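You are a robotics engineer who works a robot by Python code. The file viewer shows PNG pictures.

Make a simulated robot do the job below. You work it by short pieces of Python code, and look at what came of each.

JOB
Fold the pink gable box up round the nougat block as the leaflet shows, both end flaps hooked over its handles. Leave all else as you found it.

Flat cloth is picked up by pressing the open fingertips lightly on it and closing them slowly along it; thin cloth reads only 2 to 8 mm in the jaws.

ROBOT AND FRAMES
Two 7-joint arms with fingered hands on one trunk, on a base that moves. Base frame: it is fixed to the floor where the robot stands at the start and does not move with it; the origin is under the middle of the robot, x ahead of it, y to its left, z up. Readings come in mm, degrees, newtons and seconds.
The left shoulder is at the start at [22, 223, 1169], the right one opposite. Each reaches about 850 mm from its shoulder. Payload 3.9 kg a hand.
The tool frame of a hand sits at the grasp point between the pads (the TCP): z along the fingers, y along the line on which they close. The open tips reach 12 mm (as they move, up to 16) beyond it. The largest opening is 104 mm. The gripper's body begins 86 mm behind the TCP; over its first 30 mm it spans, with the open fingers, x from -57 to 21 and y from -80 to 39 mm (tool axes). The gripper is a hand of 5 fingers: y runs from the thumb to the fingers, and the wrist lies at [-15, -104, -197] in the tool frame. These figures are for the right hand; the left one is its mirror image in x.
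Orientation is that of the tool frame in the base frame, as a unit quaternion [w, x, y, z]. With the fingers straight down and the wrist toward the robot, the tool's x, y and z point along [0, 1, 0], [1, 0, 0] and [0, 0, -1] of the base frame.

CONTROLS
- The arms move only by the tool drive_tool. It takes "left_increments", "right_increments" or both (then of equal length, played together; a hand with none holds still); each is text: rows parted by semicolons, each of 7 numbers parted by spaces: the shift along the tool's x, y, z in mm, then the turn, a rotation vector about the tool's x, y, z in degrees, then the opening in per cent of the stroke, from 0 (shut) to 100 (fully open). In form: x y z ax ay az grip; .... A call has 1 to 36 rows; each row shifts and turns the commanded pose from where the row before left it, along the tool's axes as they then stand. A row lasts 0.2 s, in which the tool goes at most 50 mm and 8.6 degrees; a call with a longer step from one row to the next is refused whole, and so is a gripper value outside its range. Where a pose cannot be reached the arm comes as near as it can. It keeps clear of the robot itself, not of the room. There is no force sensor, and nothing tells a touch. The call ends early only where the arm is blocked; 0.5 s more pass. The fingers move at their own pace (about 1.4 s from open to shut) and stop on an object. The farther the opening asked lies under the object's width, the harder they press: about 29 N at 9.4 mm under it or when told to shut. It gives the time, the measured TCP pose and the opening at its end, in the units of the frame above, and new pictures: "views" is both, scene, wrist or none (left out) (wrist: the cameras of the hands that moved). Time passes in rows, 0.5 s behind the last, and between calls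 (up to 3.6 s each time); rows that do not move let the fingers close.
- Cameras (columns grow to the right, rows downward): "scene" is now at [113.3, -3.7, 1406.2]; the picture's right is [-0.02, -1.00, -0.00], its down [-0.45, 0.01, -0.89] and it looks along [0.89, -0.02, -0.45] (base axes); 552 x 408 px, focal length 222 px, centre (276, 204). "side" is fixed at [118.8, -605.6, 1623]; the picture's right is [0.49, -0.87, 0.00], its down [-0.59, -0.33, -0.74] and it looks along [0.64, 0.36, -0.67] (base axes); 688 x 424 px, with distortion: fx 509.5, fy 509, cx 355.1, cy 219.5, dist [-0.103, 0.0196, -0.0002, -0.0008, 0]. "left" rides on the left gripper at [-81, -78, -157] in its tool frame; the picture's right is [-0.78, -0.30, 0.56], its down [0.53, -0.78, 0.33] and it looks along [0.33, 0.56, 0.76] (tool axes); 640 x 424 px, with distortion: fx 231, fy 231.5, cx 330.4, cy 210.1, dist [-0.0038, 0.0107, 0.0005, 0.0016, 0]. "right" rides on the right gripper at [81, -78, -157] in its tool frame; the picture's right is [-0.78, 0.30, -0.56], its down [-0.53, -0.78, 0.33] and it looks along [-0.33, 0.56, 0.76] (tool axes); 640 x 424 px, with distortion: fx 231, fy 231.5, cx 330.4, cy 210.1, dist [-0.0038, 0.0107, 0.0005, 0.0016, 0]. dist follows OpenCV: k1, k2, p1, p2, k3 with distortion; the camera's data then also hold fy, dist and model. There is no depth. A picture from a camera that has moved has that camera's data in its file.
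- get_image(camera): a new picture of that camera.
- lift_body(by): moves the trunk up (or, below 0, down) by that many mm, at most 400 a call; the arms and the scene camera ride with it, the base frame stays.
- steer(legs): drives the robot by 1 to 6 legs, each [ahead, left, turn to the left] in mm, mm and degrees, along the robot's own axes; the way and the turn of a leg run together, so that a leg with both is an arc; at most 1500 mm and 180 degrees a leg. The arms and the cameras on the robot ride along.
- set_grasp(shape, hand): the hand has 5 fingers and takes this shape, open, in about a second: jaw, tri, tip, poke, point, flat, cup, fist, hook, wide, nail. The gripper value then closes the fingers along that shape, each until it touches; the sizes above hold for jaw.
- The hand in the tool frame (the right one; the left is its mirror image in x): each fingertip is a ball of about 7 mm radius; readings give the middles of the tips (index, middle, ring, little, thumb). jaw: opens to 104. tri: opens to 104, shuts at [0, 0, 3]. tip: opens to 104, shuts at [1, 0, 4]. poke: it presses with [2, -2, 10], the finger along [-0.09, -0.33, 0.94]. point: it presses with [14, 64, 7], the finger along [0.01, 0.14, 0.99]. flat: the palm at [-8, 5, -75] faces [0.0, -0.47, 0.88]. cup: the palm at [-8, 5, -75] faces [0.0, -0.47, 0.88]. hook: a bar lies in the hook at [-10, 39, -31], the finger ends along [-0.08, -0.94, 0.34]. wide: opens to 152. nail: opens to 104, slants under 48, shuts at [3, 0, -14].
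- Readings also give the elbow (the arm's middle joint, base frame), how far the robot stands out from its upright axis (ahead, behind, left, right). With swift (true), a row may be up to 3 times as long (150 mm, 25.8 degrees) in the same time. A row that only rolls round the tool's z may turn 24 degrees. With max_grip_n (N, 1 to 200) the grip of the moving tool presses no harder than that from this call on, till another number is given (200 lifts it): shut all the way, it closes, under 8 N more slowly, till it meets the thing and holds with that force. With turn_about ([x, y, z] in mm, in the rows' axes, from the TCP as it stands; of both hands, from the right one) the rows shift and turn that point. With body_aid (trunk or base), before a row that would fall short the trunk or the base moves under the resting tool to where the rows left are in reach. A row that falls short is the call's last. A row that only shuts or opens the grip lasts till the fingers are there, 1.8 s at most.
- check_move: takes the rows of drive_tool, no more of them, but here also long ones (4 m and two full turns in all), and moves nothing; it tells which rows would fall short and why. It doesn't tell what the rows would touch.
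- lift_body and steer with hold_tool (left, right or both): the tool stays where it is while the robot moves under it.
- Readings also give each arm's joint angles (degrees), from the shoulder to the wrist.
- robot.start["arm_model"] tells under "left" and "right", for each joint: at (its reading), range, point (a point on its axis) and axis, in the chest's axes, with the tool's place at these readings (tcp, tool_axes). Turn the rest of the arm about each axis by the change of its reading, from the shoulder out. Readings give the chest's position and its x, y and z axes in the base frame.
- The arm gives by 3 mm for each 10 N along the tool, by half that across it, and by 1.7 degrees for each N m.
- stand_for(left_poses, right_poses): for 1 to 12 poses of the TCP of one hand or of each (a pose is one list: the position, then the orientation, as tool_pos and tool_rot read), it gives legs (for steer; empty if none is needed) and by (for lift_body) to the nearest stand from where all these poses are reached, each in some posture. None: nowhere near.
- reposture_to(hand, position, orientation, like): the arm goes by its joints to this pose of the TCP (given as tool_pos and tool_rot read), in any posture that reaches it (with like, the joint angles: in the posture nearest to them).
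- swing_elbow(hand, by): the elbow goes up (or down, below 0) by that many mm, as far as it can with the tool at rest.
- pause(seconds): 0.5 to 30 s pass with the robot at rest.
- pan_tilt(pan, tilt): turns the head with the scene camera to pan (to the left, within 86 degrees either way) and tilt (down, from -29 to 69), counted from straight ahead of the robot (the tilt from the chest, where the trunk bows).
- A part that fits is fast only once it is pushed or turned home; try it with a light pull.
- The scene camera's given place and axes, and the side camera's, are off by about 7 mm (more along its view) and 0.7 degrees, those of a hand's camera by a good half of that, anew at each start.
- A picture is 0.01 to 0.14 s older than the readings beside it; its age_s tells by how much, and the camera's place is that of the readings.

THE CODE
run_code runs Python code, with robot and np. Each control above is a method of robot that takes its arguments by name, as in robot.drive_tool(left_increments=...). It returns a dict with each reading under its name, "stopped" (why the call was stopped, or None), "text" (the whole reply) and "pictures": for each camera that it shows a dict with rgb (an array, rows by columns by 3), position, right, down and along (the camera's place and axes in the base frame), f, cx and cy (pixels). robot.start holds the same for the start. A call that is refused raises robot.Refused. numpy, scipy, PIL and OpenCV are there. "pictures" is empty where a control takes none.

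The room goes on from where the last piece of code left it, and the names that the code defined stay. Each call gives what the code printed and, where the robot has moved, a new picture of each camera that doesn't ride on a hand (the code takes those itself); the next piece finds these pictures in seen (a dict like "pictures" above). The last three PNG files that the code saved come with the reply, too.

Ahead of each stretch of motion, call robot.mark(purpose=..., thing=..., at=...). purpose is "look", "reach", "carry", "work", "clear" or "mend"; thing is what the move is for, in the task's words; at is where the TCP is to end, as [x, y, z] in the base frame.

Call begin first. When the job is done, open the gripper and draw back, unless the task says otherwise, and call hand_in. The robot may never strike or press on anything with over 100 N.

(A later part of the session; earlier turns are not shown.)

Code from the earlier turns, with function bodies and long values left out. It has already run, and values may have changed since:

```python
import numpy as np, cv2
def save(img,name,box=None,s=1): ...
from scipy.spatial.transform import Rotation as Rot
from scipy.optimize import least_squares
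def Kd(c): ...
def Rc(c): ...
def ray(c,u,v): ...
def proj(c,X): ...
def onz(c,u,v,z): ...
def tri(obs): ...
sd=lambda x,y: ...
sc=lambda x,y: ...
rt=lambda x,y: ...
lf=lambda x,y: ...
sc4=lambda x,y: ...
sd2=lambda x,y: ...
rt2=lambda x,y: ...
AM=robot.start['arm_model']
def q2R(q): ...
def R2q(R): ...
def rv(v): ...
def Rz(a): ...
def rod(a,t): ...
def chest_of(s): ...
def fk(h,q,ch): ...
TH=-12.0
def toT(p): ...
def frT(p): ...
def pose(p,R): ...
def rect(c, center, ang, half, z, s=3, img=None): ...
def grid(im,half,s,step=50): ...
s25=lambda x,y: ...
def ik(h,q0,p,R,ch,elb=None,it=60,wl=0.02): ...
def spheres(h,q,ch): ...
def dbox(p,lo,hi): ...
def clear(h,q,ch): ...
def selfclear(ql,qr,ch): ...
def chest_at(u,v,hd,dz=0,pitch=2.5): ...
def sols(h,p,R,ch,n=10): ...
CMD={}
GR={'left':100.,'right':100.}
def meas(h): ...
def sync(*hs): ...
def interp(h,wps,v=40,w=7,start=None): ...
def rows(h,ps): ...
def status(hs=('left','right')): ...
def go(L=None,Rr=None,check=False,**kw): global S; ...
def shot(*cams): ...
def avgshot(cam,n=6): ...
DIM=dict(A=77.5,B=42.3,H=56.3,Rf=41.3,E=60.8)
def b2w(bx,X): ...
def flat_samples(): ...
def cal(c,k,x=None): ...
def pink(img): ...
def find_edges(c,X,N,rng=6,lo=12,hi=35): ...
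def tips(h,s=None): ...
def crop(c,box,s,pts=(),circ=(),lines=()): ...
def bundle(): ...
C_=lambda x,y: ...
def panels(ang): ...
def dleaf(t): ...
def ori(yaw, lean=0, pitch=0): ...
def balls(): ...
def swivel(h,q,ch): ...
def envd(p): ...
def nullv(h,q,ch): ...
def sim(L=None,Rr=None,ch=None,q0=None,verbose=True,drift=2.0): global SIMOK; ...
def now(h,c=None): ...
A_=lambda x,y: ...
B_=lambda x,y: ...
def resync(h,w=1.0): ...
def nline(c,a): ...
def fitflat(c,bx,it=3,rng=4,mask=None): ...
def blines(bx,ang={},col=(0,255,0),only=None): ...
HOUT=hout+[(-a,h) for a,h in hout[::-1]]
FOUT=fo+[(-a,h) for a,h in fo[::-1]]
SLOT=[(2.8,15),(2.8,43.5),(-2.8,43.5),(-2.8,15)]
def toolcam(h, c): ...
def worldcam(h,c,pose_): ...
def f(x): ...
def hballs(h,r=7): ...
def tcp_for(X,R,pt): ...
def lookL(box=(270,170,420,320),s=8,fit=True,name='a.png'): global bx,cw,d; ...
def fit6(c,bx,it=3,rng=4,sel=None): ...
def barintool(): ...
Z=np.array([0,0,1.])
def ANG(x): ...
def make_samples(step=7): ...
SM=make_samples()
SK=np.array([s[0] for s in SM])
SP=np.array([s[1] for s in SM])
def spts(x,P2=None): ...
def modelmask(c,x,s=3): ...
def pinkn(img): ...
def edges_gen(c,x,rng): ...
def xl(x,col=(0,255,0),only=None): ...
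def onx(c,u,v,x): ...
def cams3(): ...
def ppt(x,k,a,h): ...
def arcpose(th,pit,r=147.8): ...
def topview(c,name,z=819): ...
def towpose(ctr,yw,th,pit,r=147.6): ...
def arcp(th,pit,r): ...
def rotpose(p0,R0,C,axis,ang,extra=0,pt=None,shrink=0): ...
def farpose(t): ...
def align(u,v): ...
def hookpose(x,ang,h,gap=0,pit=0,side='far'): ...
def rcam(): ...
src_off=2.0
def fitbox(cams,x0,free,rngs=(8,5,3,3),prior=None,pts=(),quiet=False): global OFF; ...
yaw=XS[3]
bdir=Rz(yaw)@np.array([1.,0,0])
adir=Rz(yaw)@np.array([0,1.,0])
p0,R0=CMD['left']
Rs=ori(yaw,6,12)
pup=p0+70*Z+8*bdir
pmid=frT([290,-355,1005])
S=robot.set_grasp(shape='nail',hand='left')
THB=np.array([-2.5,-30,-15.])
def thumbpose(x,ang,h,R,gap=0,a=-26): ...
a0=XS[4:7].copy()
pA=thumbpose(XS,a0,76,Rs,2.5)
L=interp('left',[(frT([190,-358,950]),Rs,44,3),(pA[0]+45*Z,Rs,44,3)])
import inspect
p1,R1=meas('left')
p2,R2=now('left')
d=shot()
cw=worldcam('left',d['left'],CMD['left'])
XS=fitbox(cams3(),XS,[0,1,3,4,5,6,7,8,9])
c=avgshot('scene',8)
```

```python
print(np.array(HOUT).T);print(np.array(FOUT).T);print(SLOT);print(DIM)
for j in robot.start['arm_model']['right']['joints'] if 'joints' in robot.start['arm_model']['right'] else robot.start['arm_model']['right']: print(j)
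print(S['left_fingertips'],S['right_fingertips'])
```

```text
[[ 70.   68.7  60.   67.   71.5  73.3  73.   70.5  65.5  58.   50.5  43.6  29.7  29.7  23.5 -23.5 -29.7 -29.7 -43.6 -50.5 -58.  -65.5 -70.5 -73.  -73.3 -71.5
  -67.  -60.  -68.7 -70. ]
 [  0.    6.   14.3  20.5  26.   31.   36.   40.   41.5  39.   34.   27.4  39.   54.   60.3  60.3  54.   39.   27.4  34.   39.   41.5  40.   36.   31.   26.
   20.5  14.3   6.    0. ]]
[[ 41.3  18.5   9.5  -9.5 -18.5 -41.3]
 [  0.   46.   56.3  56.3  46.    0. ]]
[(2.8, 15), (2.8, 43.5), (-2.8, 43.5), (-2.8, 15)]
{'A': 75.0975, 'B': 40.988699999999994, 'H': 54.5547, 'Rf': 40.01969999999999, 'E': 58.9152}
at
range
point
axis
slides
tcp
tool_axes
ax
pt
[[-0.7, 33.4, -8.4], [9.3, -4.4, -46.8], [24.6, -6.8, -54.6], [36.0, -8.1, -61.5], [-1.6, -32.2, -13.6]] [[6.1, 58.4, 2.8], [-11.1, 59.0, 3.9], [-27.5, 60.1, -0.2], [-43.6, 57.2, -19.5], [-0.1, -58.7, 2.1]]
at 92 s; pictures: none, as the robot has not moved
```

```python
print(AM['right']['range'],AM['left']['range'])
import time
ch0=chest_of(S)
def bestsol(h,p,R,ch,seed,els):
    b=None
    for e in els:
        q,err=ik(h,seed,p,R,ch,frT(e),40)
        if err<2:
            c_=clear(h,q,ch)
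            if b is None or c_[0]>b[0][0]: b=(c_,q)
    return b
qr0=np.array(S['right_joint angles']);ql0=np.array([35,1,-12,118,0,-80,12.])
ER=[(150,-850,1250),(200,-700,1400),(150,-900,1150)];EL=[(0,-150,950),(0,-250,950),(0,-100,1100)]
t0=time.time()
for dz in (0,80):
  ch=(ch0[0]+[0,0,dz],ch0[1])
  for (u,v,hd) in [(340,-340,20),(340,-340,45),(380,-340,20),(380,-340,45),(420,-340,20),(420,-340,45),(380,-320,60)]:
    bx_=np.r_[frT([u,v,0])[:2],819,TH+hd];o=[]
    for a,z in [(-175,60),(-110,105),(-50,95)]:
        b=bestsol('right',b2w(bx_,[0,a,z]),ori(TH+hd,-40,0),ch,qr0,ER);o.append(b and b[0][0])
    bh=bestsol('right',b2w(bx_,[0,0,62]),ori(TH+hd,-20,0),ch,qr0,ER)
    bl=bestsol('left',b2w(bx_,[0,0,62]),ori(TH+hd,20,0),ch,ql0,EL);o2=[]
    for a,z in [(175,60),(110,105),(50,95)]:
        b2=bestsol('left',b2w(bx_,[0,a,z]),ori(TH+hd,40,0),ch,ql0,EL);o2.append(b2 and b2[0][0])
    print(dz,(u,v,hd),'B',o,'C',bh and bh[0],'A',bl and bl[0],'D',o2,'self',b and bl and selfclear(bl[1],b[1],ch),b2 and bh and selfclear(b2[1],bh[1],ch))
print(time.time()-t0)
```

```text
[[-66.0, 170.0], [-23.0, 147.0], [-147.0, 147.0], [2.0, 144.0], [-164.0, 164.0], [-115.0, 115.0], [-172.0, 172.0]] [[-66.0, 170.0], [-23.0, 147.0], [-147.0, 147.0], [2.0, 144.0], [-164.0, 164.0], [-115.0, 115.0], [-172.0, 172.0]]
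0 (340, -340, 20) B [-18, 39, 23] C (9, 'fore', 'leaf') A (84, 'hand', 'table') D [4, 71, 98] self (23, 'cam', 'cam') (23, 'cam', 'cam')
0 (340, -340, 45) B [None, None, None] C (23, 'fore', 'leaf') A (71, 'wrist', 'leaf') D [46, 99, 97] self None (23, 'cam', 'cam')
0 (380, -340, 20) B [None, 50, 36] C (17, 'fore', 'leaf') A (84, 'hand', 'table') D [4, 71, 91] self (23, 'cam', 'cam') (23, 'cam', 'cam')
0 (380, -340, 45) B [None, None, None] C None A (79, 'wrist', 'leaf') D [39, 95, 79] self None None
0 (420, -340, 20) B [None, 0, 39] C (23, 'fore', 'leaf') A (84, 'hand', 'table') D [4, 71, 89] self (23, 'cam', 'cam') (23, 'cam', 'cam')
0 (420, -340, 45) B [None, None, None] C None A (84, 'hand', 'table') D [31, 86, 92] self None None
0 (380, -320, 60) B [None, None, None] C None A (71, 'wrist', 'leaf') D [52, 107, 80] self None None
80 (340, -340, 20) B [None, 34, 17] C (-6, 'fore', 'leaf') A (84, 'hand', 'table') D [4, 71, 100] self (23, 'cam', 'cam') (23, 'cam', 'cam')
80 (340, -340, 45) B [None, None, None] C (17, 'fore', 'leaf') A (71, 'wrist', 'leaf') D [46, 99, 100] self None (23, 'cam', 'cam')
80 (380, -340, 20) B [None, 6, 29] C (11, 'fore', 'leaf') A (84, 'hand', 'table') D [4, 71, 100] self (23, 'cam', 'cam') (23, 'cam', 'cam')
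80 (380, -340, 45) B [None, None, None] C None A (82, 'upper', 'lwall') D [39, 95, 100] self None None
80 (420, -340, 20) B [None, None, None] C (19, 'fore', 'leaf') A (84, 'hand', 'table') D [4, 71, 100] self None (23, 'cam', 'cam')
80 (420, -340, 45) B [None, None, None] C None A (84, 'hand', 'table') D [31, 95, 100] self None None
80 (380, -320, 60) B [None, None, None] C None A (73, 'wrist', 'leaf') D [52, 107, 100] self None None
5.367404222488403
at 92 s; pictures: none, as the robot has not moved
```

```python
print({k:v for k,v in S.items() if 'out' in k or 'stand' in k})
ER=[(150,-850,1250),(200,-700,1400),(150,-900,1150)]
res=[]
for dz in (0,):
  ch=(ch0[0]+[0,0,dz],ch0[1])
  for u in (300,340,380):
   for v in (-330,-360):
    for hd in (0,15,30):
     for lean,pit in ((40,0),(40,-15),(25,0)):
      bx_=np.r_[frT([u,v,0])[:2],819,TH+hd];o=[]
      for a,z in [(-175,70),(-110,105),(-50,95)]:
        b=bestsol('right',b2w(bx_,[0,a,z]),ori(TH+hd,-lean,pit),ch,qr0,ER);o.append(b[0][0] if b else -99)
      res.append((min(o),o,dz,u,v,hd,lean,pit,b and np.round(b[1])))
res.sort(key=lambda r:-r[0])
for r in res[:14]:print(r)
res=[]
for u in (320,360,400):
   for v in (-340,-380):
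    for hd in (20,35,50,65):
     for lean,pit in ((20,0),(10,0),(0,0)):
      bx_=np.r_[frT([u,v,0])[:2],819,TH+hd]
      b=bestsol('right',b2w(bx_,[0,0,62]),ori(TH+hd,-lean,pit),ch0,qr0,ER)
      res.append((b[0][0] if b else -99,u,v,hd,lean,pit,b and np.round(b[1])))
res.sort(key=lambda r:-r[0])
for r in res[:24]:print(r)
```

```text
{'left hand out of reach, approached as far as the arm can': 'row 3 (row 3: joint 4 at its end (1 is at the shoulder); short by 24.0 mm and 2.0 degrees)', "left joints allow a turn about the tool's z of": [310.0, -50.0], 'stands out': [544.0, 324.0, 423.0, 472.0]}
(39, [48, 53, 39], 0, 380, -360, 15, 25, 0, array([  85.,   14., -112.,   80., -126.,   29.,  -94.]))
(38, [38, 48, 40], 0, 380, -360, 0, 40, -15, array([  85.,   16., -116.,   78., -102.,   18.,  -99.]))
(37, [37, 46, 37], 0, 380, -330, 0, 40, -15, array([  83.,   12., -114.,   75., -104.,   20.,  -96.]))
(37, [45, 52, 37], 0, 380, -330, 15, 25, 0, array([  83.,    9., -111.,   77., -126.,   31.,  -94.]))
(19, [19, 24, 21], 0, 340, -330, 0, 40, -15, array([  84.,   15., -115.,   86., -124.,   22.,  -75.]))
(19, [19, 25, 23], 0, 340, -360, 0, 40, -15, array([  86.,   19., -118.,   89., -124.,   20.,  -75.]))
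(14, [20, 28, 14], 0, 340, -330, 15, 40, 0, array([  84.,   15., -117.,   85., -150.,   17.,  -60.]))
(13, [47, 45, 13], 0, 300, -360, 30, 25, 0, array([  86.,   17., -114.,   90., -121.,   24., -107.]))
(11, [44, 43, 11], 0, 300, -330, 30, 25, 0, array([  84.,   13., -112.,   87., -121.,   26., -106.]))
(9, [33, 26, 9], 0, 340, -360, 15, 25, 0, array([  85.,   16., -114.,   90., -137.,   33.,  -81.]))
(8, [31, 25, 8], 0, 340, -330, 15, 25, 0, array([  84.,   12., -112.,   87., -136.,   35.,  -82.]))
(8, [11, 8, 14], 0, 380, -330, 0, 25, 0, array([ 105.,   -9., -145.,   84., -143.,   26.,  -25.]))
(8, [12, 10, 8], 0, 380, -360, 0, 25, 0, array([  84.,   13., -112.,   88., -142.,   44.,  -66.]))
(-1, [-1, 59, 42], 0, 340, -360, 30, 25, 0, array([  85.,   15., -113.,   80., -103.,   22., -126.]))
(48, 400, -380, 35, 0, 0, array([  99.,  -13., -146.,   67., -101.,   16., -110.]))
(45, 400, -340, 35, 0, 0, array([  96.,  -18., -143.,   59.,  -92.,   20., -120.]))
(41, 400, -340, 20, 10, 0, array([  96.,  -17., -144.,   62., -102.,   20.,  -92.]))
(38, 400, -340, 20, 0, 0, array([  95.,  -20., -141.,   59., -102.,   31.,  -98.]))
(37, 400, -380, 20, 0, 0, array([  99.,  -15., -144.,   67., -109.,   28.,  -91.]))
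(36, 360, -340, 50, 0, 0, array([  99.,  -15., -143.,   68.,  -91.,   12., -131.]))
(36, 400, -380, 50, 0, 0, array([  81.,    2., -110.,   63., -103.,   33., -158.]))
(35, 400, -380, 35, 10, 0, array([  81.,    4., -111.,   65., -107.,   31., -137.]))
(34, 400, -380, 35, 20, 0, array([  81.,    5., -113.,   61.,  -84.,   24., -153.]))
(33, 360, -340, 35, 10, 0, array([  99.,  -14., -145.,   70., -107.,   11.,  -98.]))
(33, 360, -380, 50, 10, 0, array([  82.,    6., -111.,   70.,  -94.,   28., -159.]))
(29, 400, -340, 50, 0, 0, array([  79.,   -5., -108.,   55., -102.,   34., -160.]))
(28, 320, -340, 50, 10, 0, array([ 101.,  -13., -145.,   75.,  -80.,    3., -136.]))
(27, 360, -340, 20, 0, 0, array([  98.,  -18., -139.,   70., -113.,   35.,  -85.]))
(27, 360, -340, 35, 0, 0, array([  99.,  -16., -141.,   71., -112.,   23.,  -98.]))
(27, 360, -340, 50, 10, 0, array([  80.,    0., -110.,   64.,  -94.,   30., -159.]))
(27, 360, -380, 35, 20, 0, array([  82.,    9., -114.,   74., -104.,   23., -132.]))
(27, 400, -340, 35, 20, 0, array([  79.,   -1., -111.,   54.,  -84.,   25., -154.]))
(27, 400, -340, 35, 10, 0, array([  79.,   -3., -109.,   57., -106.,   32., -138.]))
(27, 400, -380, 20, 20, 0, array([  81.,    6., -113.,   69., -120.,   28., -107.]))
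(26, 320, -380, 50, 20, 0, array([  82.,   10., -114.,   76.,  -81.,   23., -164.]))
(26, 400, -380, 20, 10, 0, array([  81.,    3., -110.,   69., -126.,   40., -107.]))
(25, 360, -380, 50, 0, 0, array([  82.,    5., -110.,   75., -116.,   35., -143.]))
(23, 360, -380, 35, 10, 0, array([  82.,    7., -111.,   76., -120.,   34., -122.]))
at 92 s; pictures: none, as the robot has not moved
```

```python
THB=np.array(S['left_fingertips'][4]);print(THB,adir,bdir)
print([toT(ppt(XS,'nearhandle',a,h)) for a,h in [(-23.5,60.3),(-29.7,54),(-26,57.5),(-26,40)]])
Y0=XS[3]
def thT(u,v,z,R,g=44): return (frT([u,v,z])-R@THB,R,g)
Ra=ori(Y0,8,10);Rb=ori(Y0,8,15)
vl=toT(ppt(XS,'nearhandle',-25,50))[1];print('lane',vl)
wp=[(frT([203,-360,912]),Ra,44),thT(135,vl,874,Rb),thT(114,vl,866,Rb),thT(113,vl,838,Rb)]
L=interp('left',wp,v=30)
for i in range(len(L)):
    q,e=ik('left',S['left_joint angles'],L[i][0],L[i][1],chest_of(S));print(i,toT(L[i][0]),np.round(q),round(e,1))
sim(L);go(L,check=True)
```

```text
[ -1.6 -32.2 -13.6] [0.2 1.  0. ] [ 1.  -0.2  0. ]
[array([ 131.8, -361.7,  853. ]), array([ 137.7, -368.1,  851.2]), array([ 134.4, -364.3,  852.2]), array([ 151.2, -364.8,  847.2])]
lane -363.52359627456775
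0 [ 207.3 -358.3  936.7] [ -2.  25. -26. 142.   0. -84.  39.] 0.0
1 [ 203. -360.  912.] [ -5.  25. -27. 139.  -2. -79.  40.] 0.0
2 [ 186.3 -361.8  890.5] [-13.  26. -28. 139.  -9. -70.  43.] 0.0
3 [ 169.6 -363.7  869. ] [-19.  27. -29. 137. -17. -62.  46.] 0.0
4 [ 148.6 -363.7  861. ] [-24.  27. -30. 138. -21. -59.  48.] 0.0
5 [ 147.6 -363.7  833. ] [-26.  26. -29. 133. -23. -53.  50.] 0.0
 sim left min clear (15, 'hand', 'tray') row 5 ikerr 0 q [-18.3  35.7 -39.1 132.9 -26.  -58.3  62.9] sw 30 elbT [-197.8  -89.3  985.4]
 sim self (225, 'cam', 'cam', 0)
every row is in reach
left fingertips at the last pose, as now bent (base frame): [[751.0, -217.0, 849.0], [709.0, -192.0, 877.0], [708.0, -174.0, 882.0], [709.0, -163.0, 886.0], [690.0, -203.0, 840.0]]
at 92 s; pictures: scene, side
```

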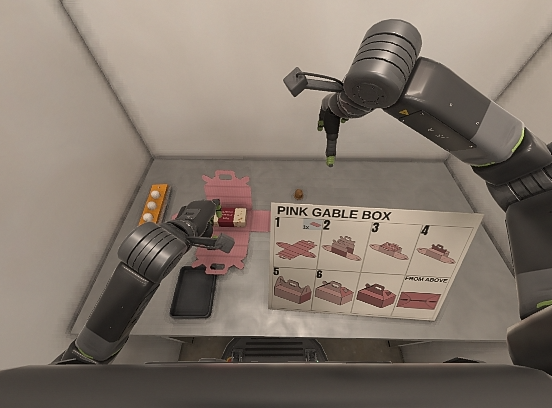

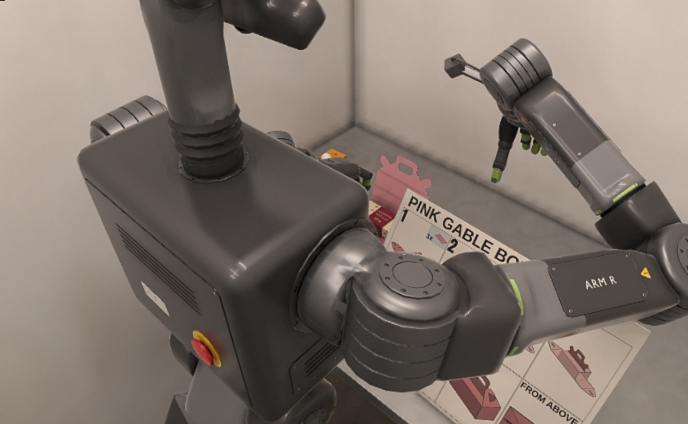

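```python
wp=[(frT([203,-360,915]),Ra,44),thT(135,vl,878,Rb),thT(115,vl,868,Rb),thT(114,vl,842,Rb)]
L=interp('left',wp,v=30)
robot.mark(purpose='reach',thing='near handle of the pink gable box',at=L[-1][0].tolist())
go(L)
def look(free=(0,1,3,4,5,6,7,8,9),box=(230,120,480,400),s=4,h='left',fit=True,**kw):
    global d,cw,XS
    d=shot();d[h]=avgshot(h,3);cw=worldcam(h,d[h],CMD[h])
    o='right' if h=='left' else 'left'
    if fit: XS=fitbox([cw,cal(d['scene'],'scene'),cal(d[o],o)],XS,free,**kw)
    save(crop(cw,box,s,circ=hballs(h),lines=xl(XS)),'a.png')
look()
```

```text
t 94.2 stopped None chest [387.3, -274.3, 1248.8] base [414.0, -282.9, -11.9]
left T [ 148.8 -361.   838.3] err [0.7 2.6 1.3] rerr [ 0.3 -0.1 -0.2] open 46.0 q [-25.2, 26.9, -29.0, 133.8, -21.6, -54.4, 48.8] elbT [-240.  -133.8  974.1] (20, 'hand', 'tray')
left noise 1.7955353124039455
box [ 899.1 -229.5  819.   -13.6] T [ 324.8 -344.5  819. ] near [10.  10.3 15.5] far [72.9 74.4 76.4] left [0. 0.] right [0. 0.] n [119, 155, 110] med 0.19 off [ 1.4 -0.5 -1.3  2.2 -0.4 -0.4]
at 94 s; pictures: scene, side, a.png
```

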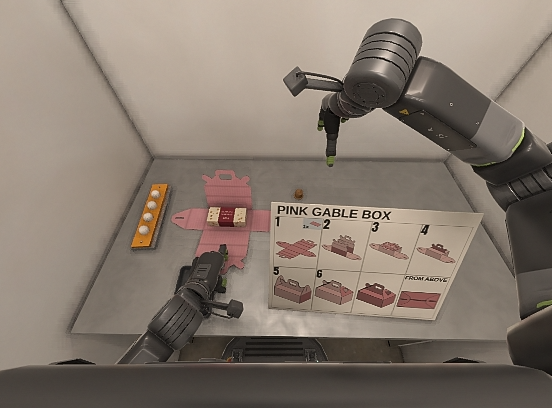

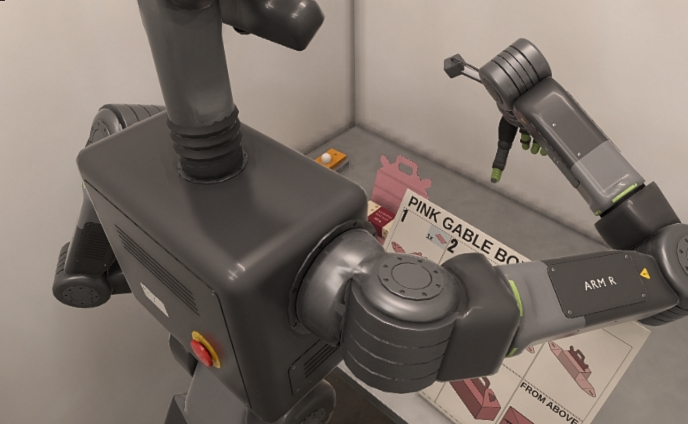

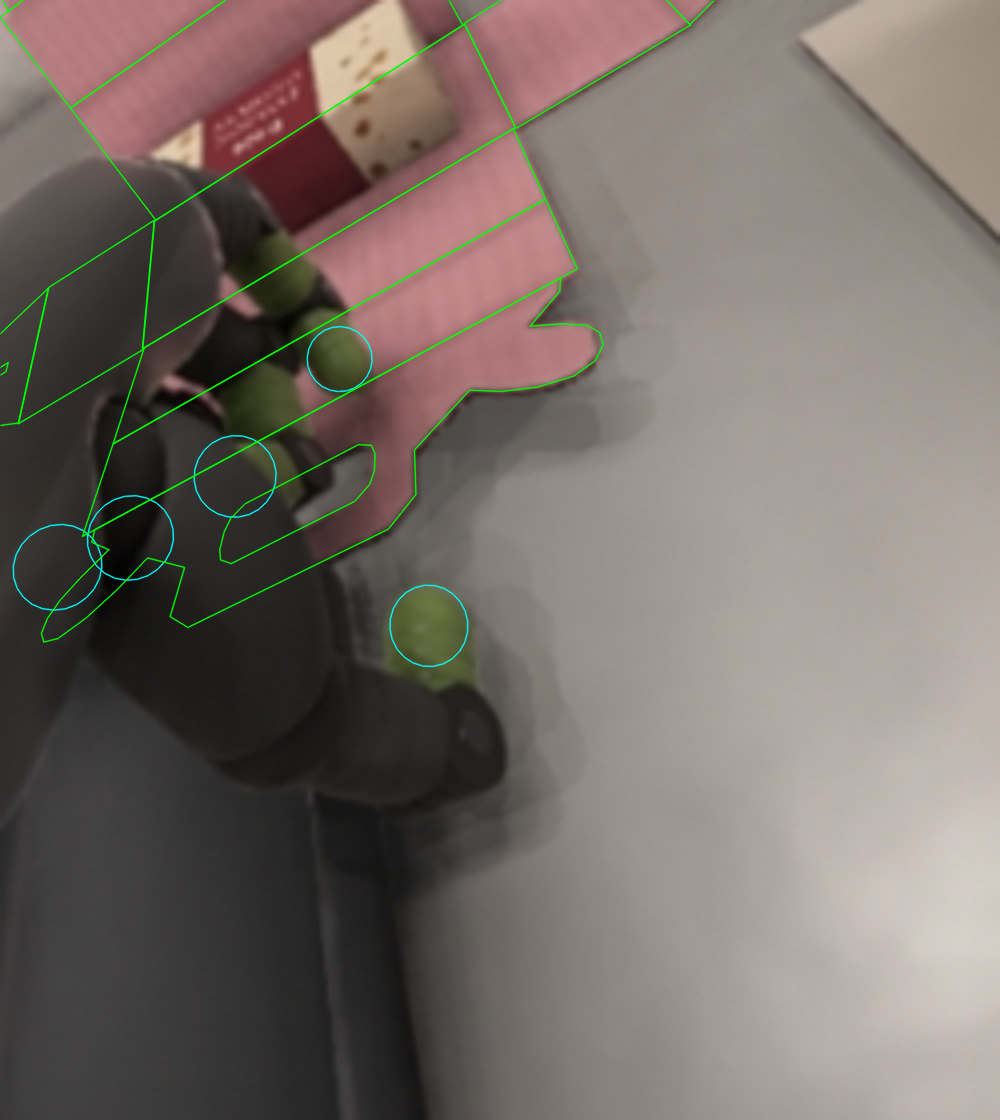

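```python
THB=np.array(S['left_fingertips'][4]);Y0=XS[3]
p0,R0=CMD['left'];t0_=toT(p0+R0@THB);print(t0_)
vl=toT(ppt(XS,'nearhandle',-25,50))[1]
L=[thT(128,vl,841,Rb),thT(143,vl,841,Rb)]
for ang,h in [(13,47),(18,46),(25,45),(34,44),(44,43),(54,42),(64,41),(73,40),(80,40)]:
    L.append(thumbpose(XS,(ang,ang,ang+4),h,ori(Y0,8,15-5*ang/80),a=-25))
for p,R,g in L: print(toT(p+R@THB),end=' ')
sim(L);go(L,check=True)
```

```text
[ 115.4 -362.8  842.8]
[ 128.  -364.4  841. ] [ 143.  -364.4  841. ] [ 143.6 -364.4  845.9] [ 147.4 -364.6  857.6] [ 154.  -364.7  873.3] [ 164.8 -365.   892.3] [ 180.  -365.4  910.9] [ 198.1 -365.9  926.6] [ 218.4 -366.5  938.8] [ 238.2 -367.1  946.5] [ 254.1 -367.5  951. ]  sim left min clear (17, 'hand', 'tray') row 0 ikerr 0 q [ 22.7  34.8 -40.7 127.9  11.2 -81.6  55. ] sw 46 elbT [ -7.6 -94.4 999.1]
 sim self (181, 'cam', 'cam', 10)
every row is in reach
left fingertips at the last pose, as now bent (base frame): [[883.0, -249.0, 962.0], [849.0, -227.0, 987.0], [847.0, -209.0, 992.0], [849.0, -197.0, 997.0], [824.0, -236.0, 952.0]]
at 94 s; pictures: scene, side
```

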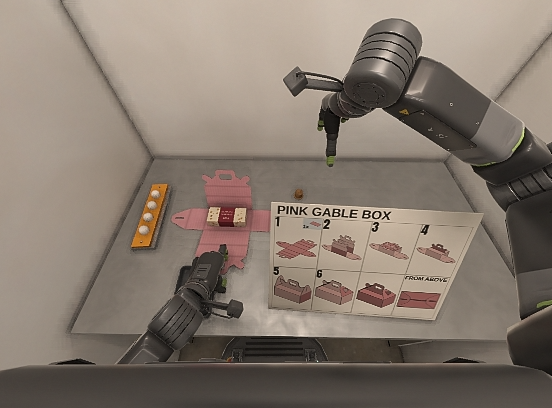

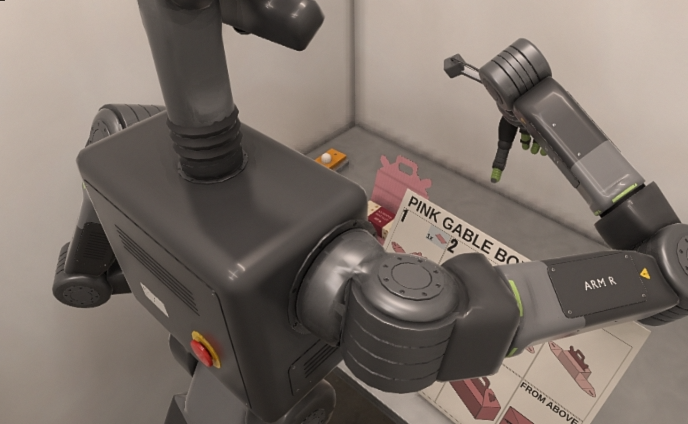

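```python
robot.mark(purpose='work',thing='near long wall of the pink gable box',at=L[-1][0].tolist())
L2=L[6:];go(L[:6])
XS[4:7]=(32,35,42)
look(rngs=(14,8,5,3,3))
```

```text
t 95.9 stopped None chest [387.7, -274.6, 1248.8] base [414.0, -282.9, -11.9]
left T [ 197.5 -365.9  885.3] err [-0.3  0.1  0. ] rerr [ 0.3 -0.1 -0. ] open 44.3 q [-11.1, 25.1, -28.0, 136.5, -8.9, -69.7, 42.0] elbT [-168.  -139.5  954.7] (71, 'cam', 'leaf')
left noise 1.2995768565624313
box [ 910.6 -232.1  819.   -13.4] T [ 336.6 -344.7  819. ] near [35.1 23.1 30.7] far [65.9 46.  81.3] left [0. 0.] right [0. 0.] n [80, 131, 73] med 0.44 off [-1.2  0.9 -0.6 -2.1  3.  -4.3]
at 96 s; pictures: scene, side, a.png
```

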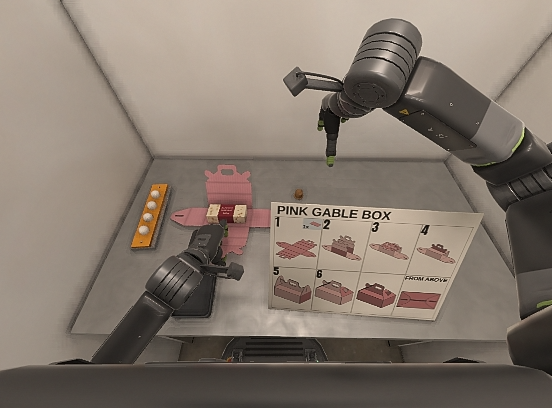

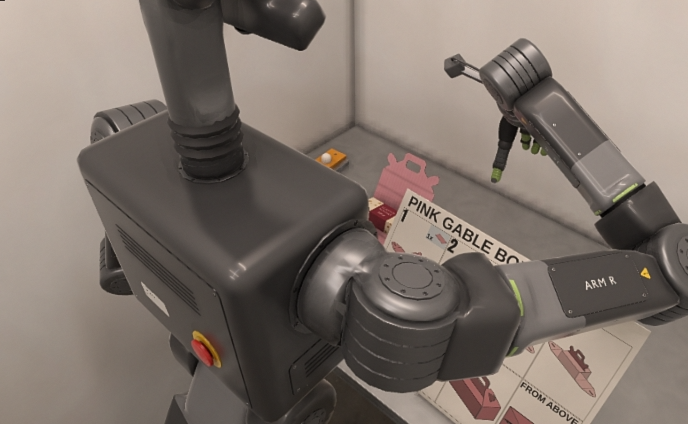

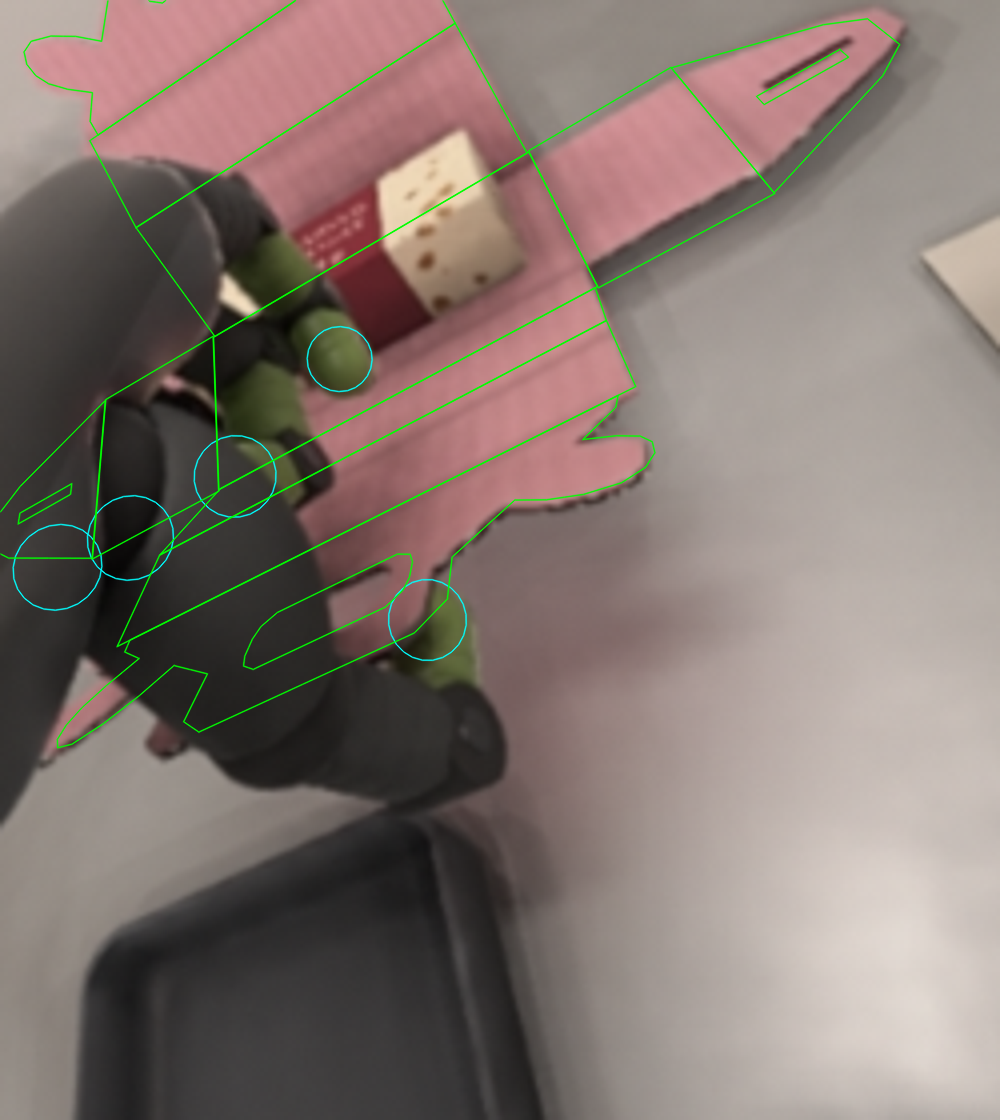

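```python
save(crop(rcam(),(0,40,260,360),4),'b.png')
save(crop(cw,(200,40,500,360),4),'a.png')
save(crop(cal(d['scene'],'scene'),(150,140,310,300),6),'c.png')
```

```text
at 96 s; pictures: b.png, a.png, c.png
```

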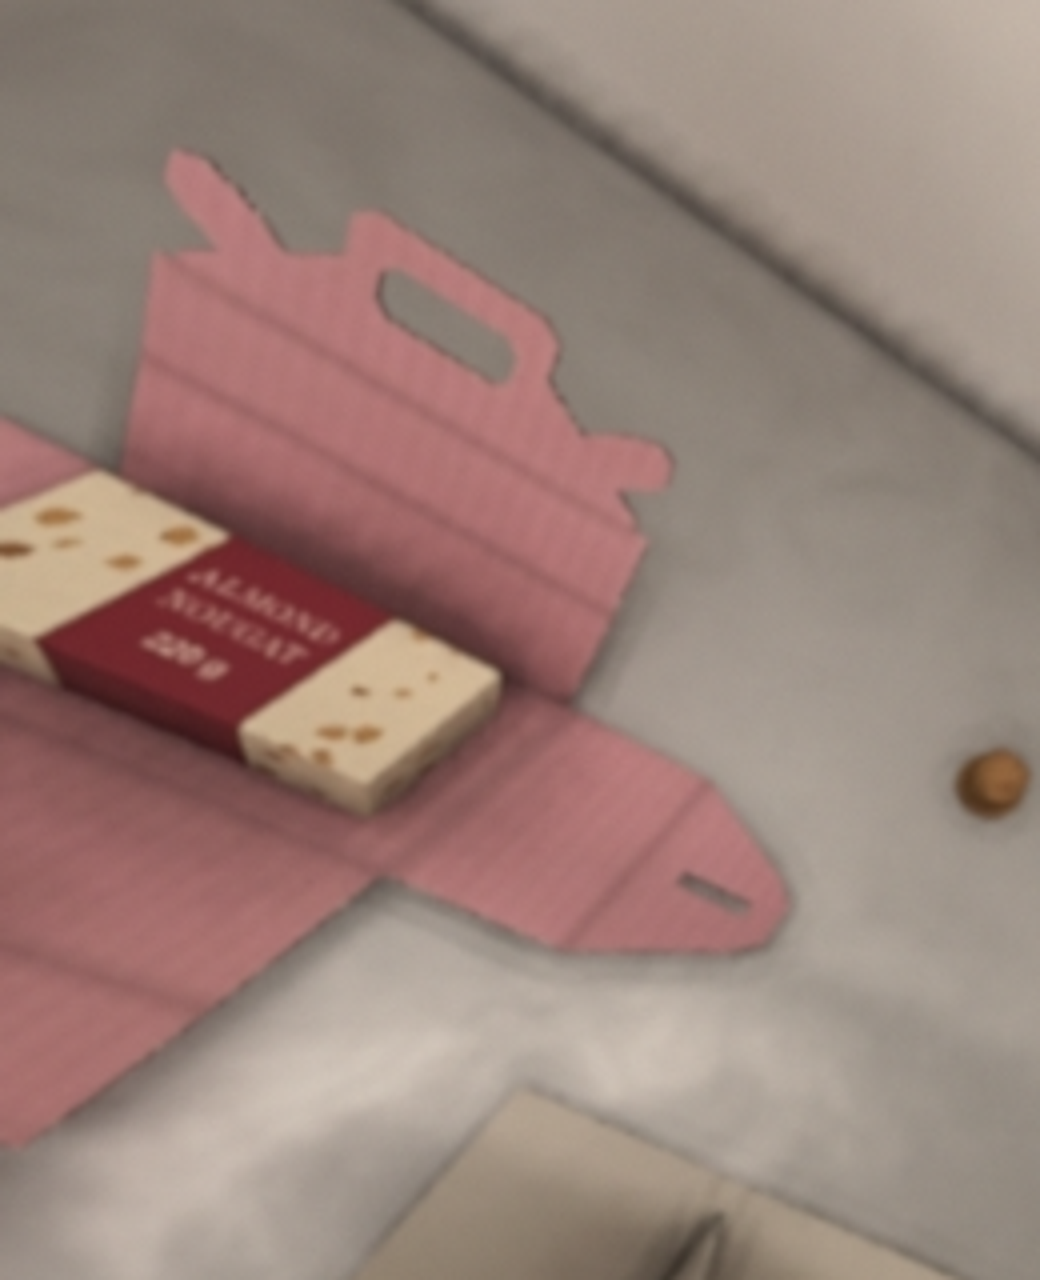

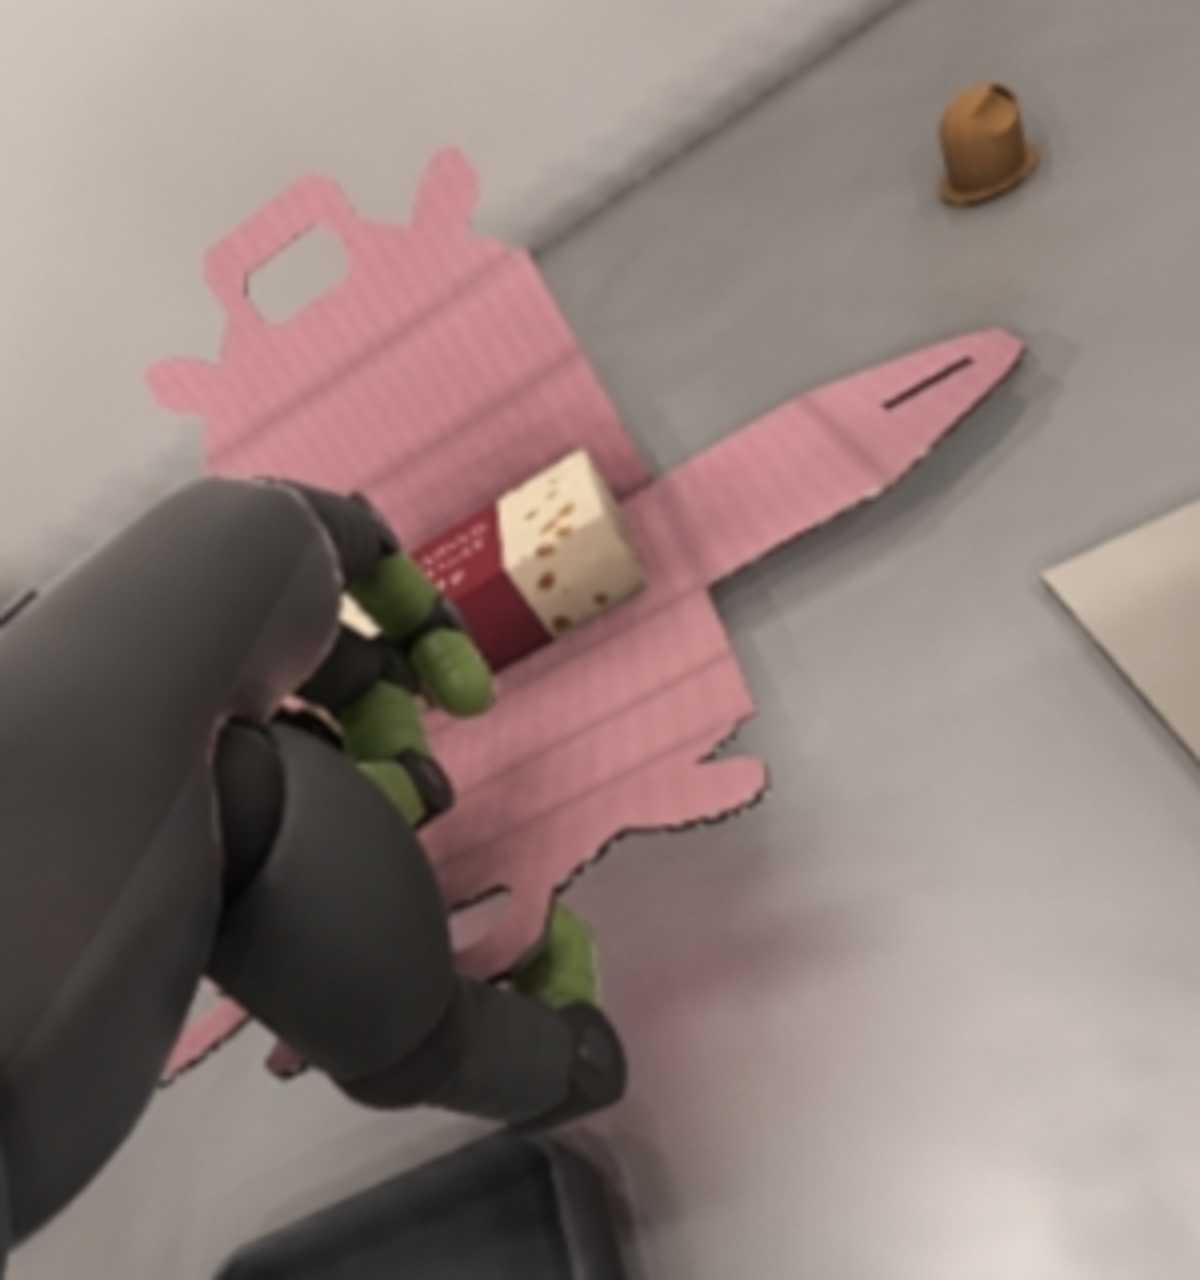

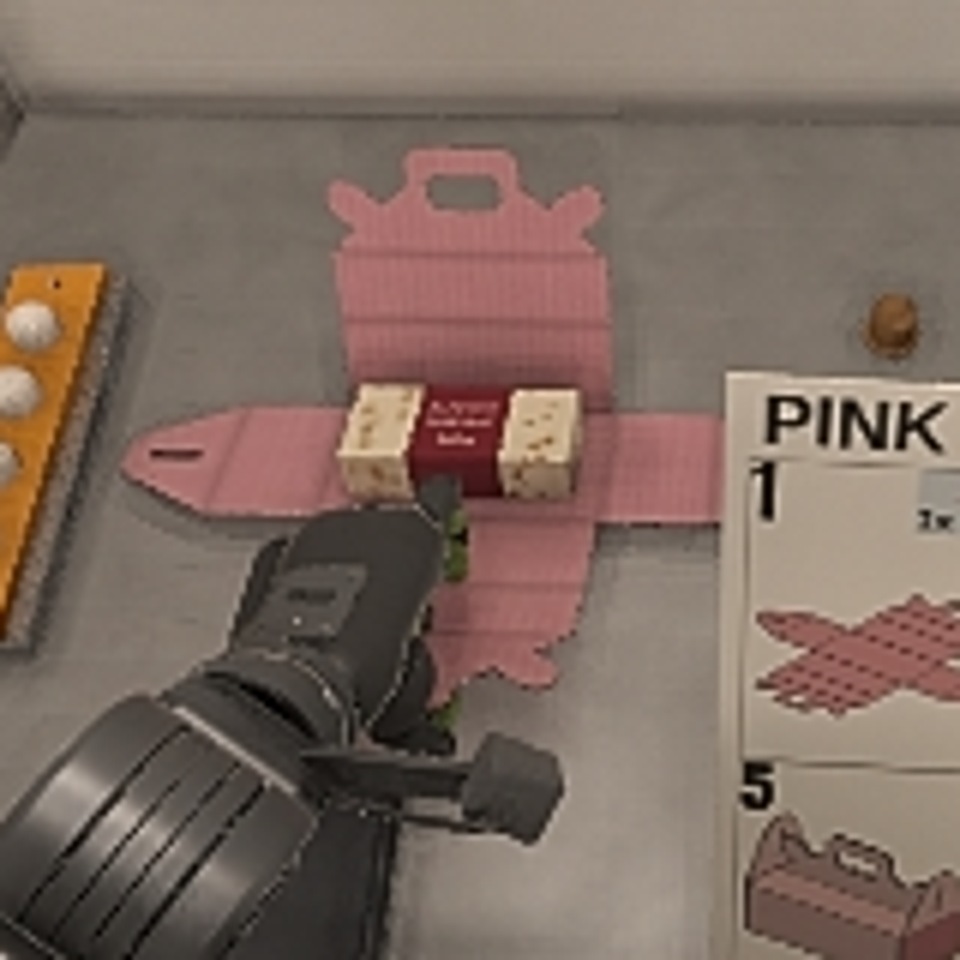

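```python
def RB(x): return Rz(x[3])@(rv([0,x[14],0])@rv([x[15],0,0]) if len(x)>14 else np.eye(3))
def b2w(bx,X): return np.array(X,float)@RB(bx).T+np.array(bx[:3])
def w2b(bx,X): return (np.array(X,float)-np.array(bx[:3]))@RB(bx)
for f in (modelmask,spts,ppt,xl):
    exec(inspect.getsource(f).replace('x[:4]','x')) if False else None
def modelmask(c,x,s=3):
    Hh,Ww=c['rgb'].shape[:2];M=np.zeros((Hh*s,Ww*s),np.uint8)
    for k,(o,e,dd,poly,hole) in panels(ANG(x)).items():
        m=np.zeros_like(M)
        for pl,v in ((poly,1),(hole,0)):
            if pl is None:continue
            Q=b2w(x,[o+a*e+h*dd for a,h in pl])
            if ((Q-c['position'])@c['along']).min()<15:continue
            cv2.fillPoly(m,[np.round((proj(c,Q)*s-.5)*8).astype(np.int32)],v,8,3)
        M|=m
    return M
def spts(x,P2=None):
    P2=SP if P2 is None else P2
    X=np.zeros((len(SM),3))
    for k,(o,e,dd,_,_) in panels(ANG(x)).items():
        m=SK==k;X[m]=o+P2[m,:1]*e+P2[m,1:]*dd
    return b2w(x,X)
def ppt(x,k,a,h):
    o,e,dd,_,_=panels(ANG(x))[k];return b2w(x,o+a*e+h*dd)
def xl(x,col=(0,255,0),only=None): return blines(x,ANG(x),col,only)
def fitbox(cams,x0,free,rngs=(8,5,3,3),prior=None,pts=(),quiet=False,cons=None,zref=819):
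    x=np.array(x0,float);free=list(free);sg=np.r_[10,10,30.,5,[30]*10,20,10] if prior is None else np.array(prior);off=np.zeros((len(cams),3))
    xr=np.array(x0,float)
    for rng in rngs:
        cs_=[dict(c,position=c['position']-off[j]) for j,c in enumerate(cams)]
        Es=[edges_gen(c,x,rng if c['rgb'].shape[1]==640 else min(rng,3.5)) for c in cs_]
        Es=[([e[0] for e in E],np.array([e[1] for e in E]).reshape(-1,2),np.array([e[2] for e in E]).reshape(-1,2)) for E in Es]
        def f(y):
            xx=x.copy();xx[free]=y[:len(free)];X=spts(xx);r_=[];of=np.r_[np.zeros(3),y[len(free):]].reshape(-1,3)
            for j,(c,(idx,U,M)) in enumerate(zip(cams,Es)):
                if len(idx): r_.append(((proj(c,X[idx]+of[j])-U)*M).sum(1)/.6)
            for j,k,ah,u in pts:
                r_.append((proj(cams[j],ppt(xx,k,*ah)+of[j])[0]-u)/.5)
            r_.append((y[:len(free)]-xr[free])/sg[free]);r_.append(of[1:].ravel()/src_off)
            if cons: r_.append(np.atleast_1d(cons(xx)))
            return np.concatenate(r_)
        r_=least_squares(f,np.r_[x[free],off[1:].ravel()],loss='soft_l1',f_scale=1.0);x[free]=r_.x[:len(free)];off[1:]=r_.x[len(free):].reshape(-1,3)
    global OFF;OFF=off
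    if not quiet: print('box',np.round(x[:4],1),'T',toT(x[:3]),'near',x[4:7],'far',x[7:10],'left',x[10:12],'right',x[12:14],'tilt',x[14:],'n',[len(E[0]) for E in Es],'med',round(np.median(abs(r_.fun))*.6,2),'off',off[1:].ravel())
    return x
onfar=lambda x:(b2w(x,[41,0,0])[2]-819)/.2
X0=np.r_[frT([336,-344.5,830]),-13.5,10,10,18,73,74,76,0,0,0,0,15,0]
XS=fitbox(cams3(),X0,[0,1,2,3,4,5,6,7,8,9,14],rngs=(12,8,5,3,3),cons=onfar)
save(crop(cw,(200,40,500,360),4,circ=hballs('left'),lines=xl(XS)),'a.png')
save(crop(rcam(),(0,40,260,360),4,lines=xl(XS)),'b.png')
print('far edge',toT(b2w(XS,[41,0,0])),'near crease',toT(b2w(XS,[-41,0,0])),'tip',toT(ppt(XS,'nearhandle',-23,60.3)),'thumb',toT(hballs('left')[4][0]))
```

```text
box [ 904.3 -231.2  827.1  -13.3] T [ 330.2 -345.   827.1] near [11.6 16.4 20.4] far [73.8 74.  77. ] left [0. 0.] right [0. 0.] tilt [12.1  0. ] n [112, 138, 111] med 0.13 off [ 0.1 -0.1  0.2  1.7 -0.   1.2]
far edge [ 370.3 -345.9  818.5] near crease [ 290.1 -344.1  835.7] tip [ 153.7 -364.1  909.2] thumb [ 165.8 -365.2  892.7]
at 96 s; pictures: a.png, b.png
```

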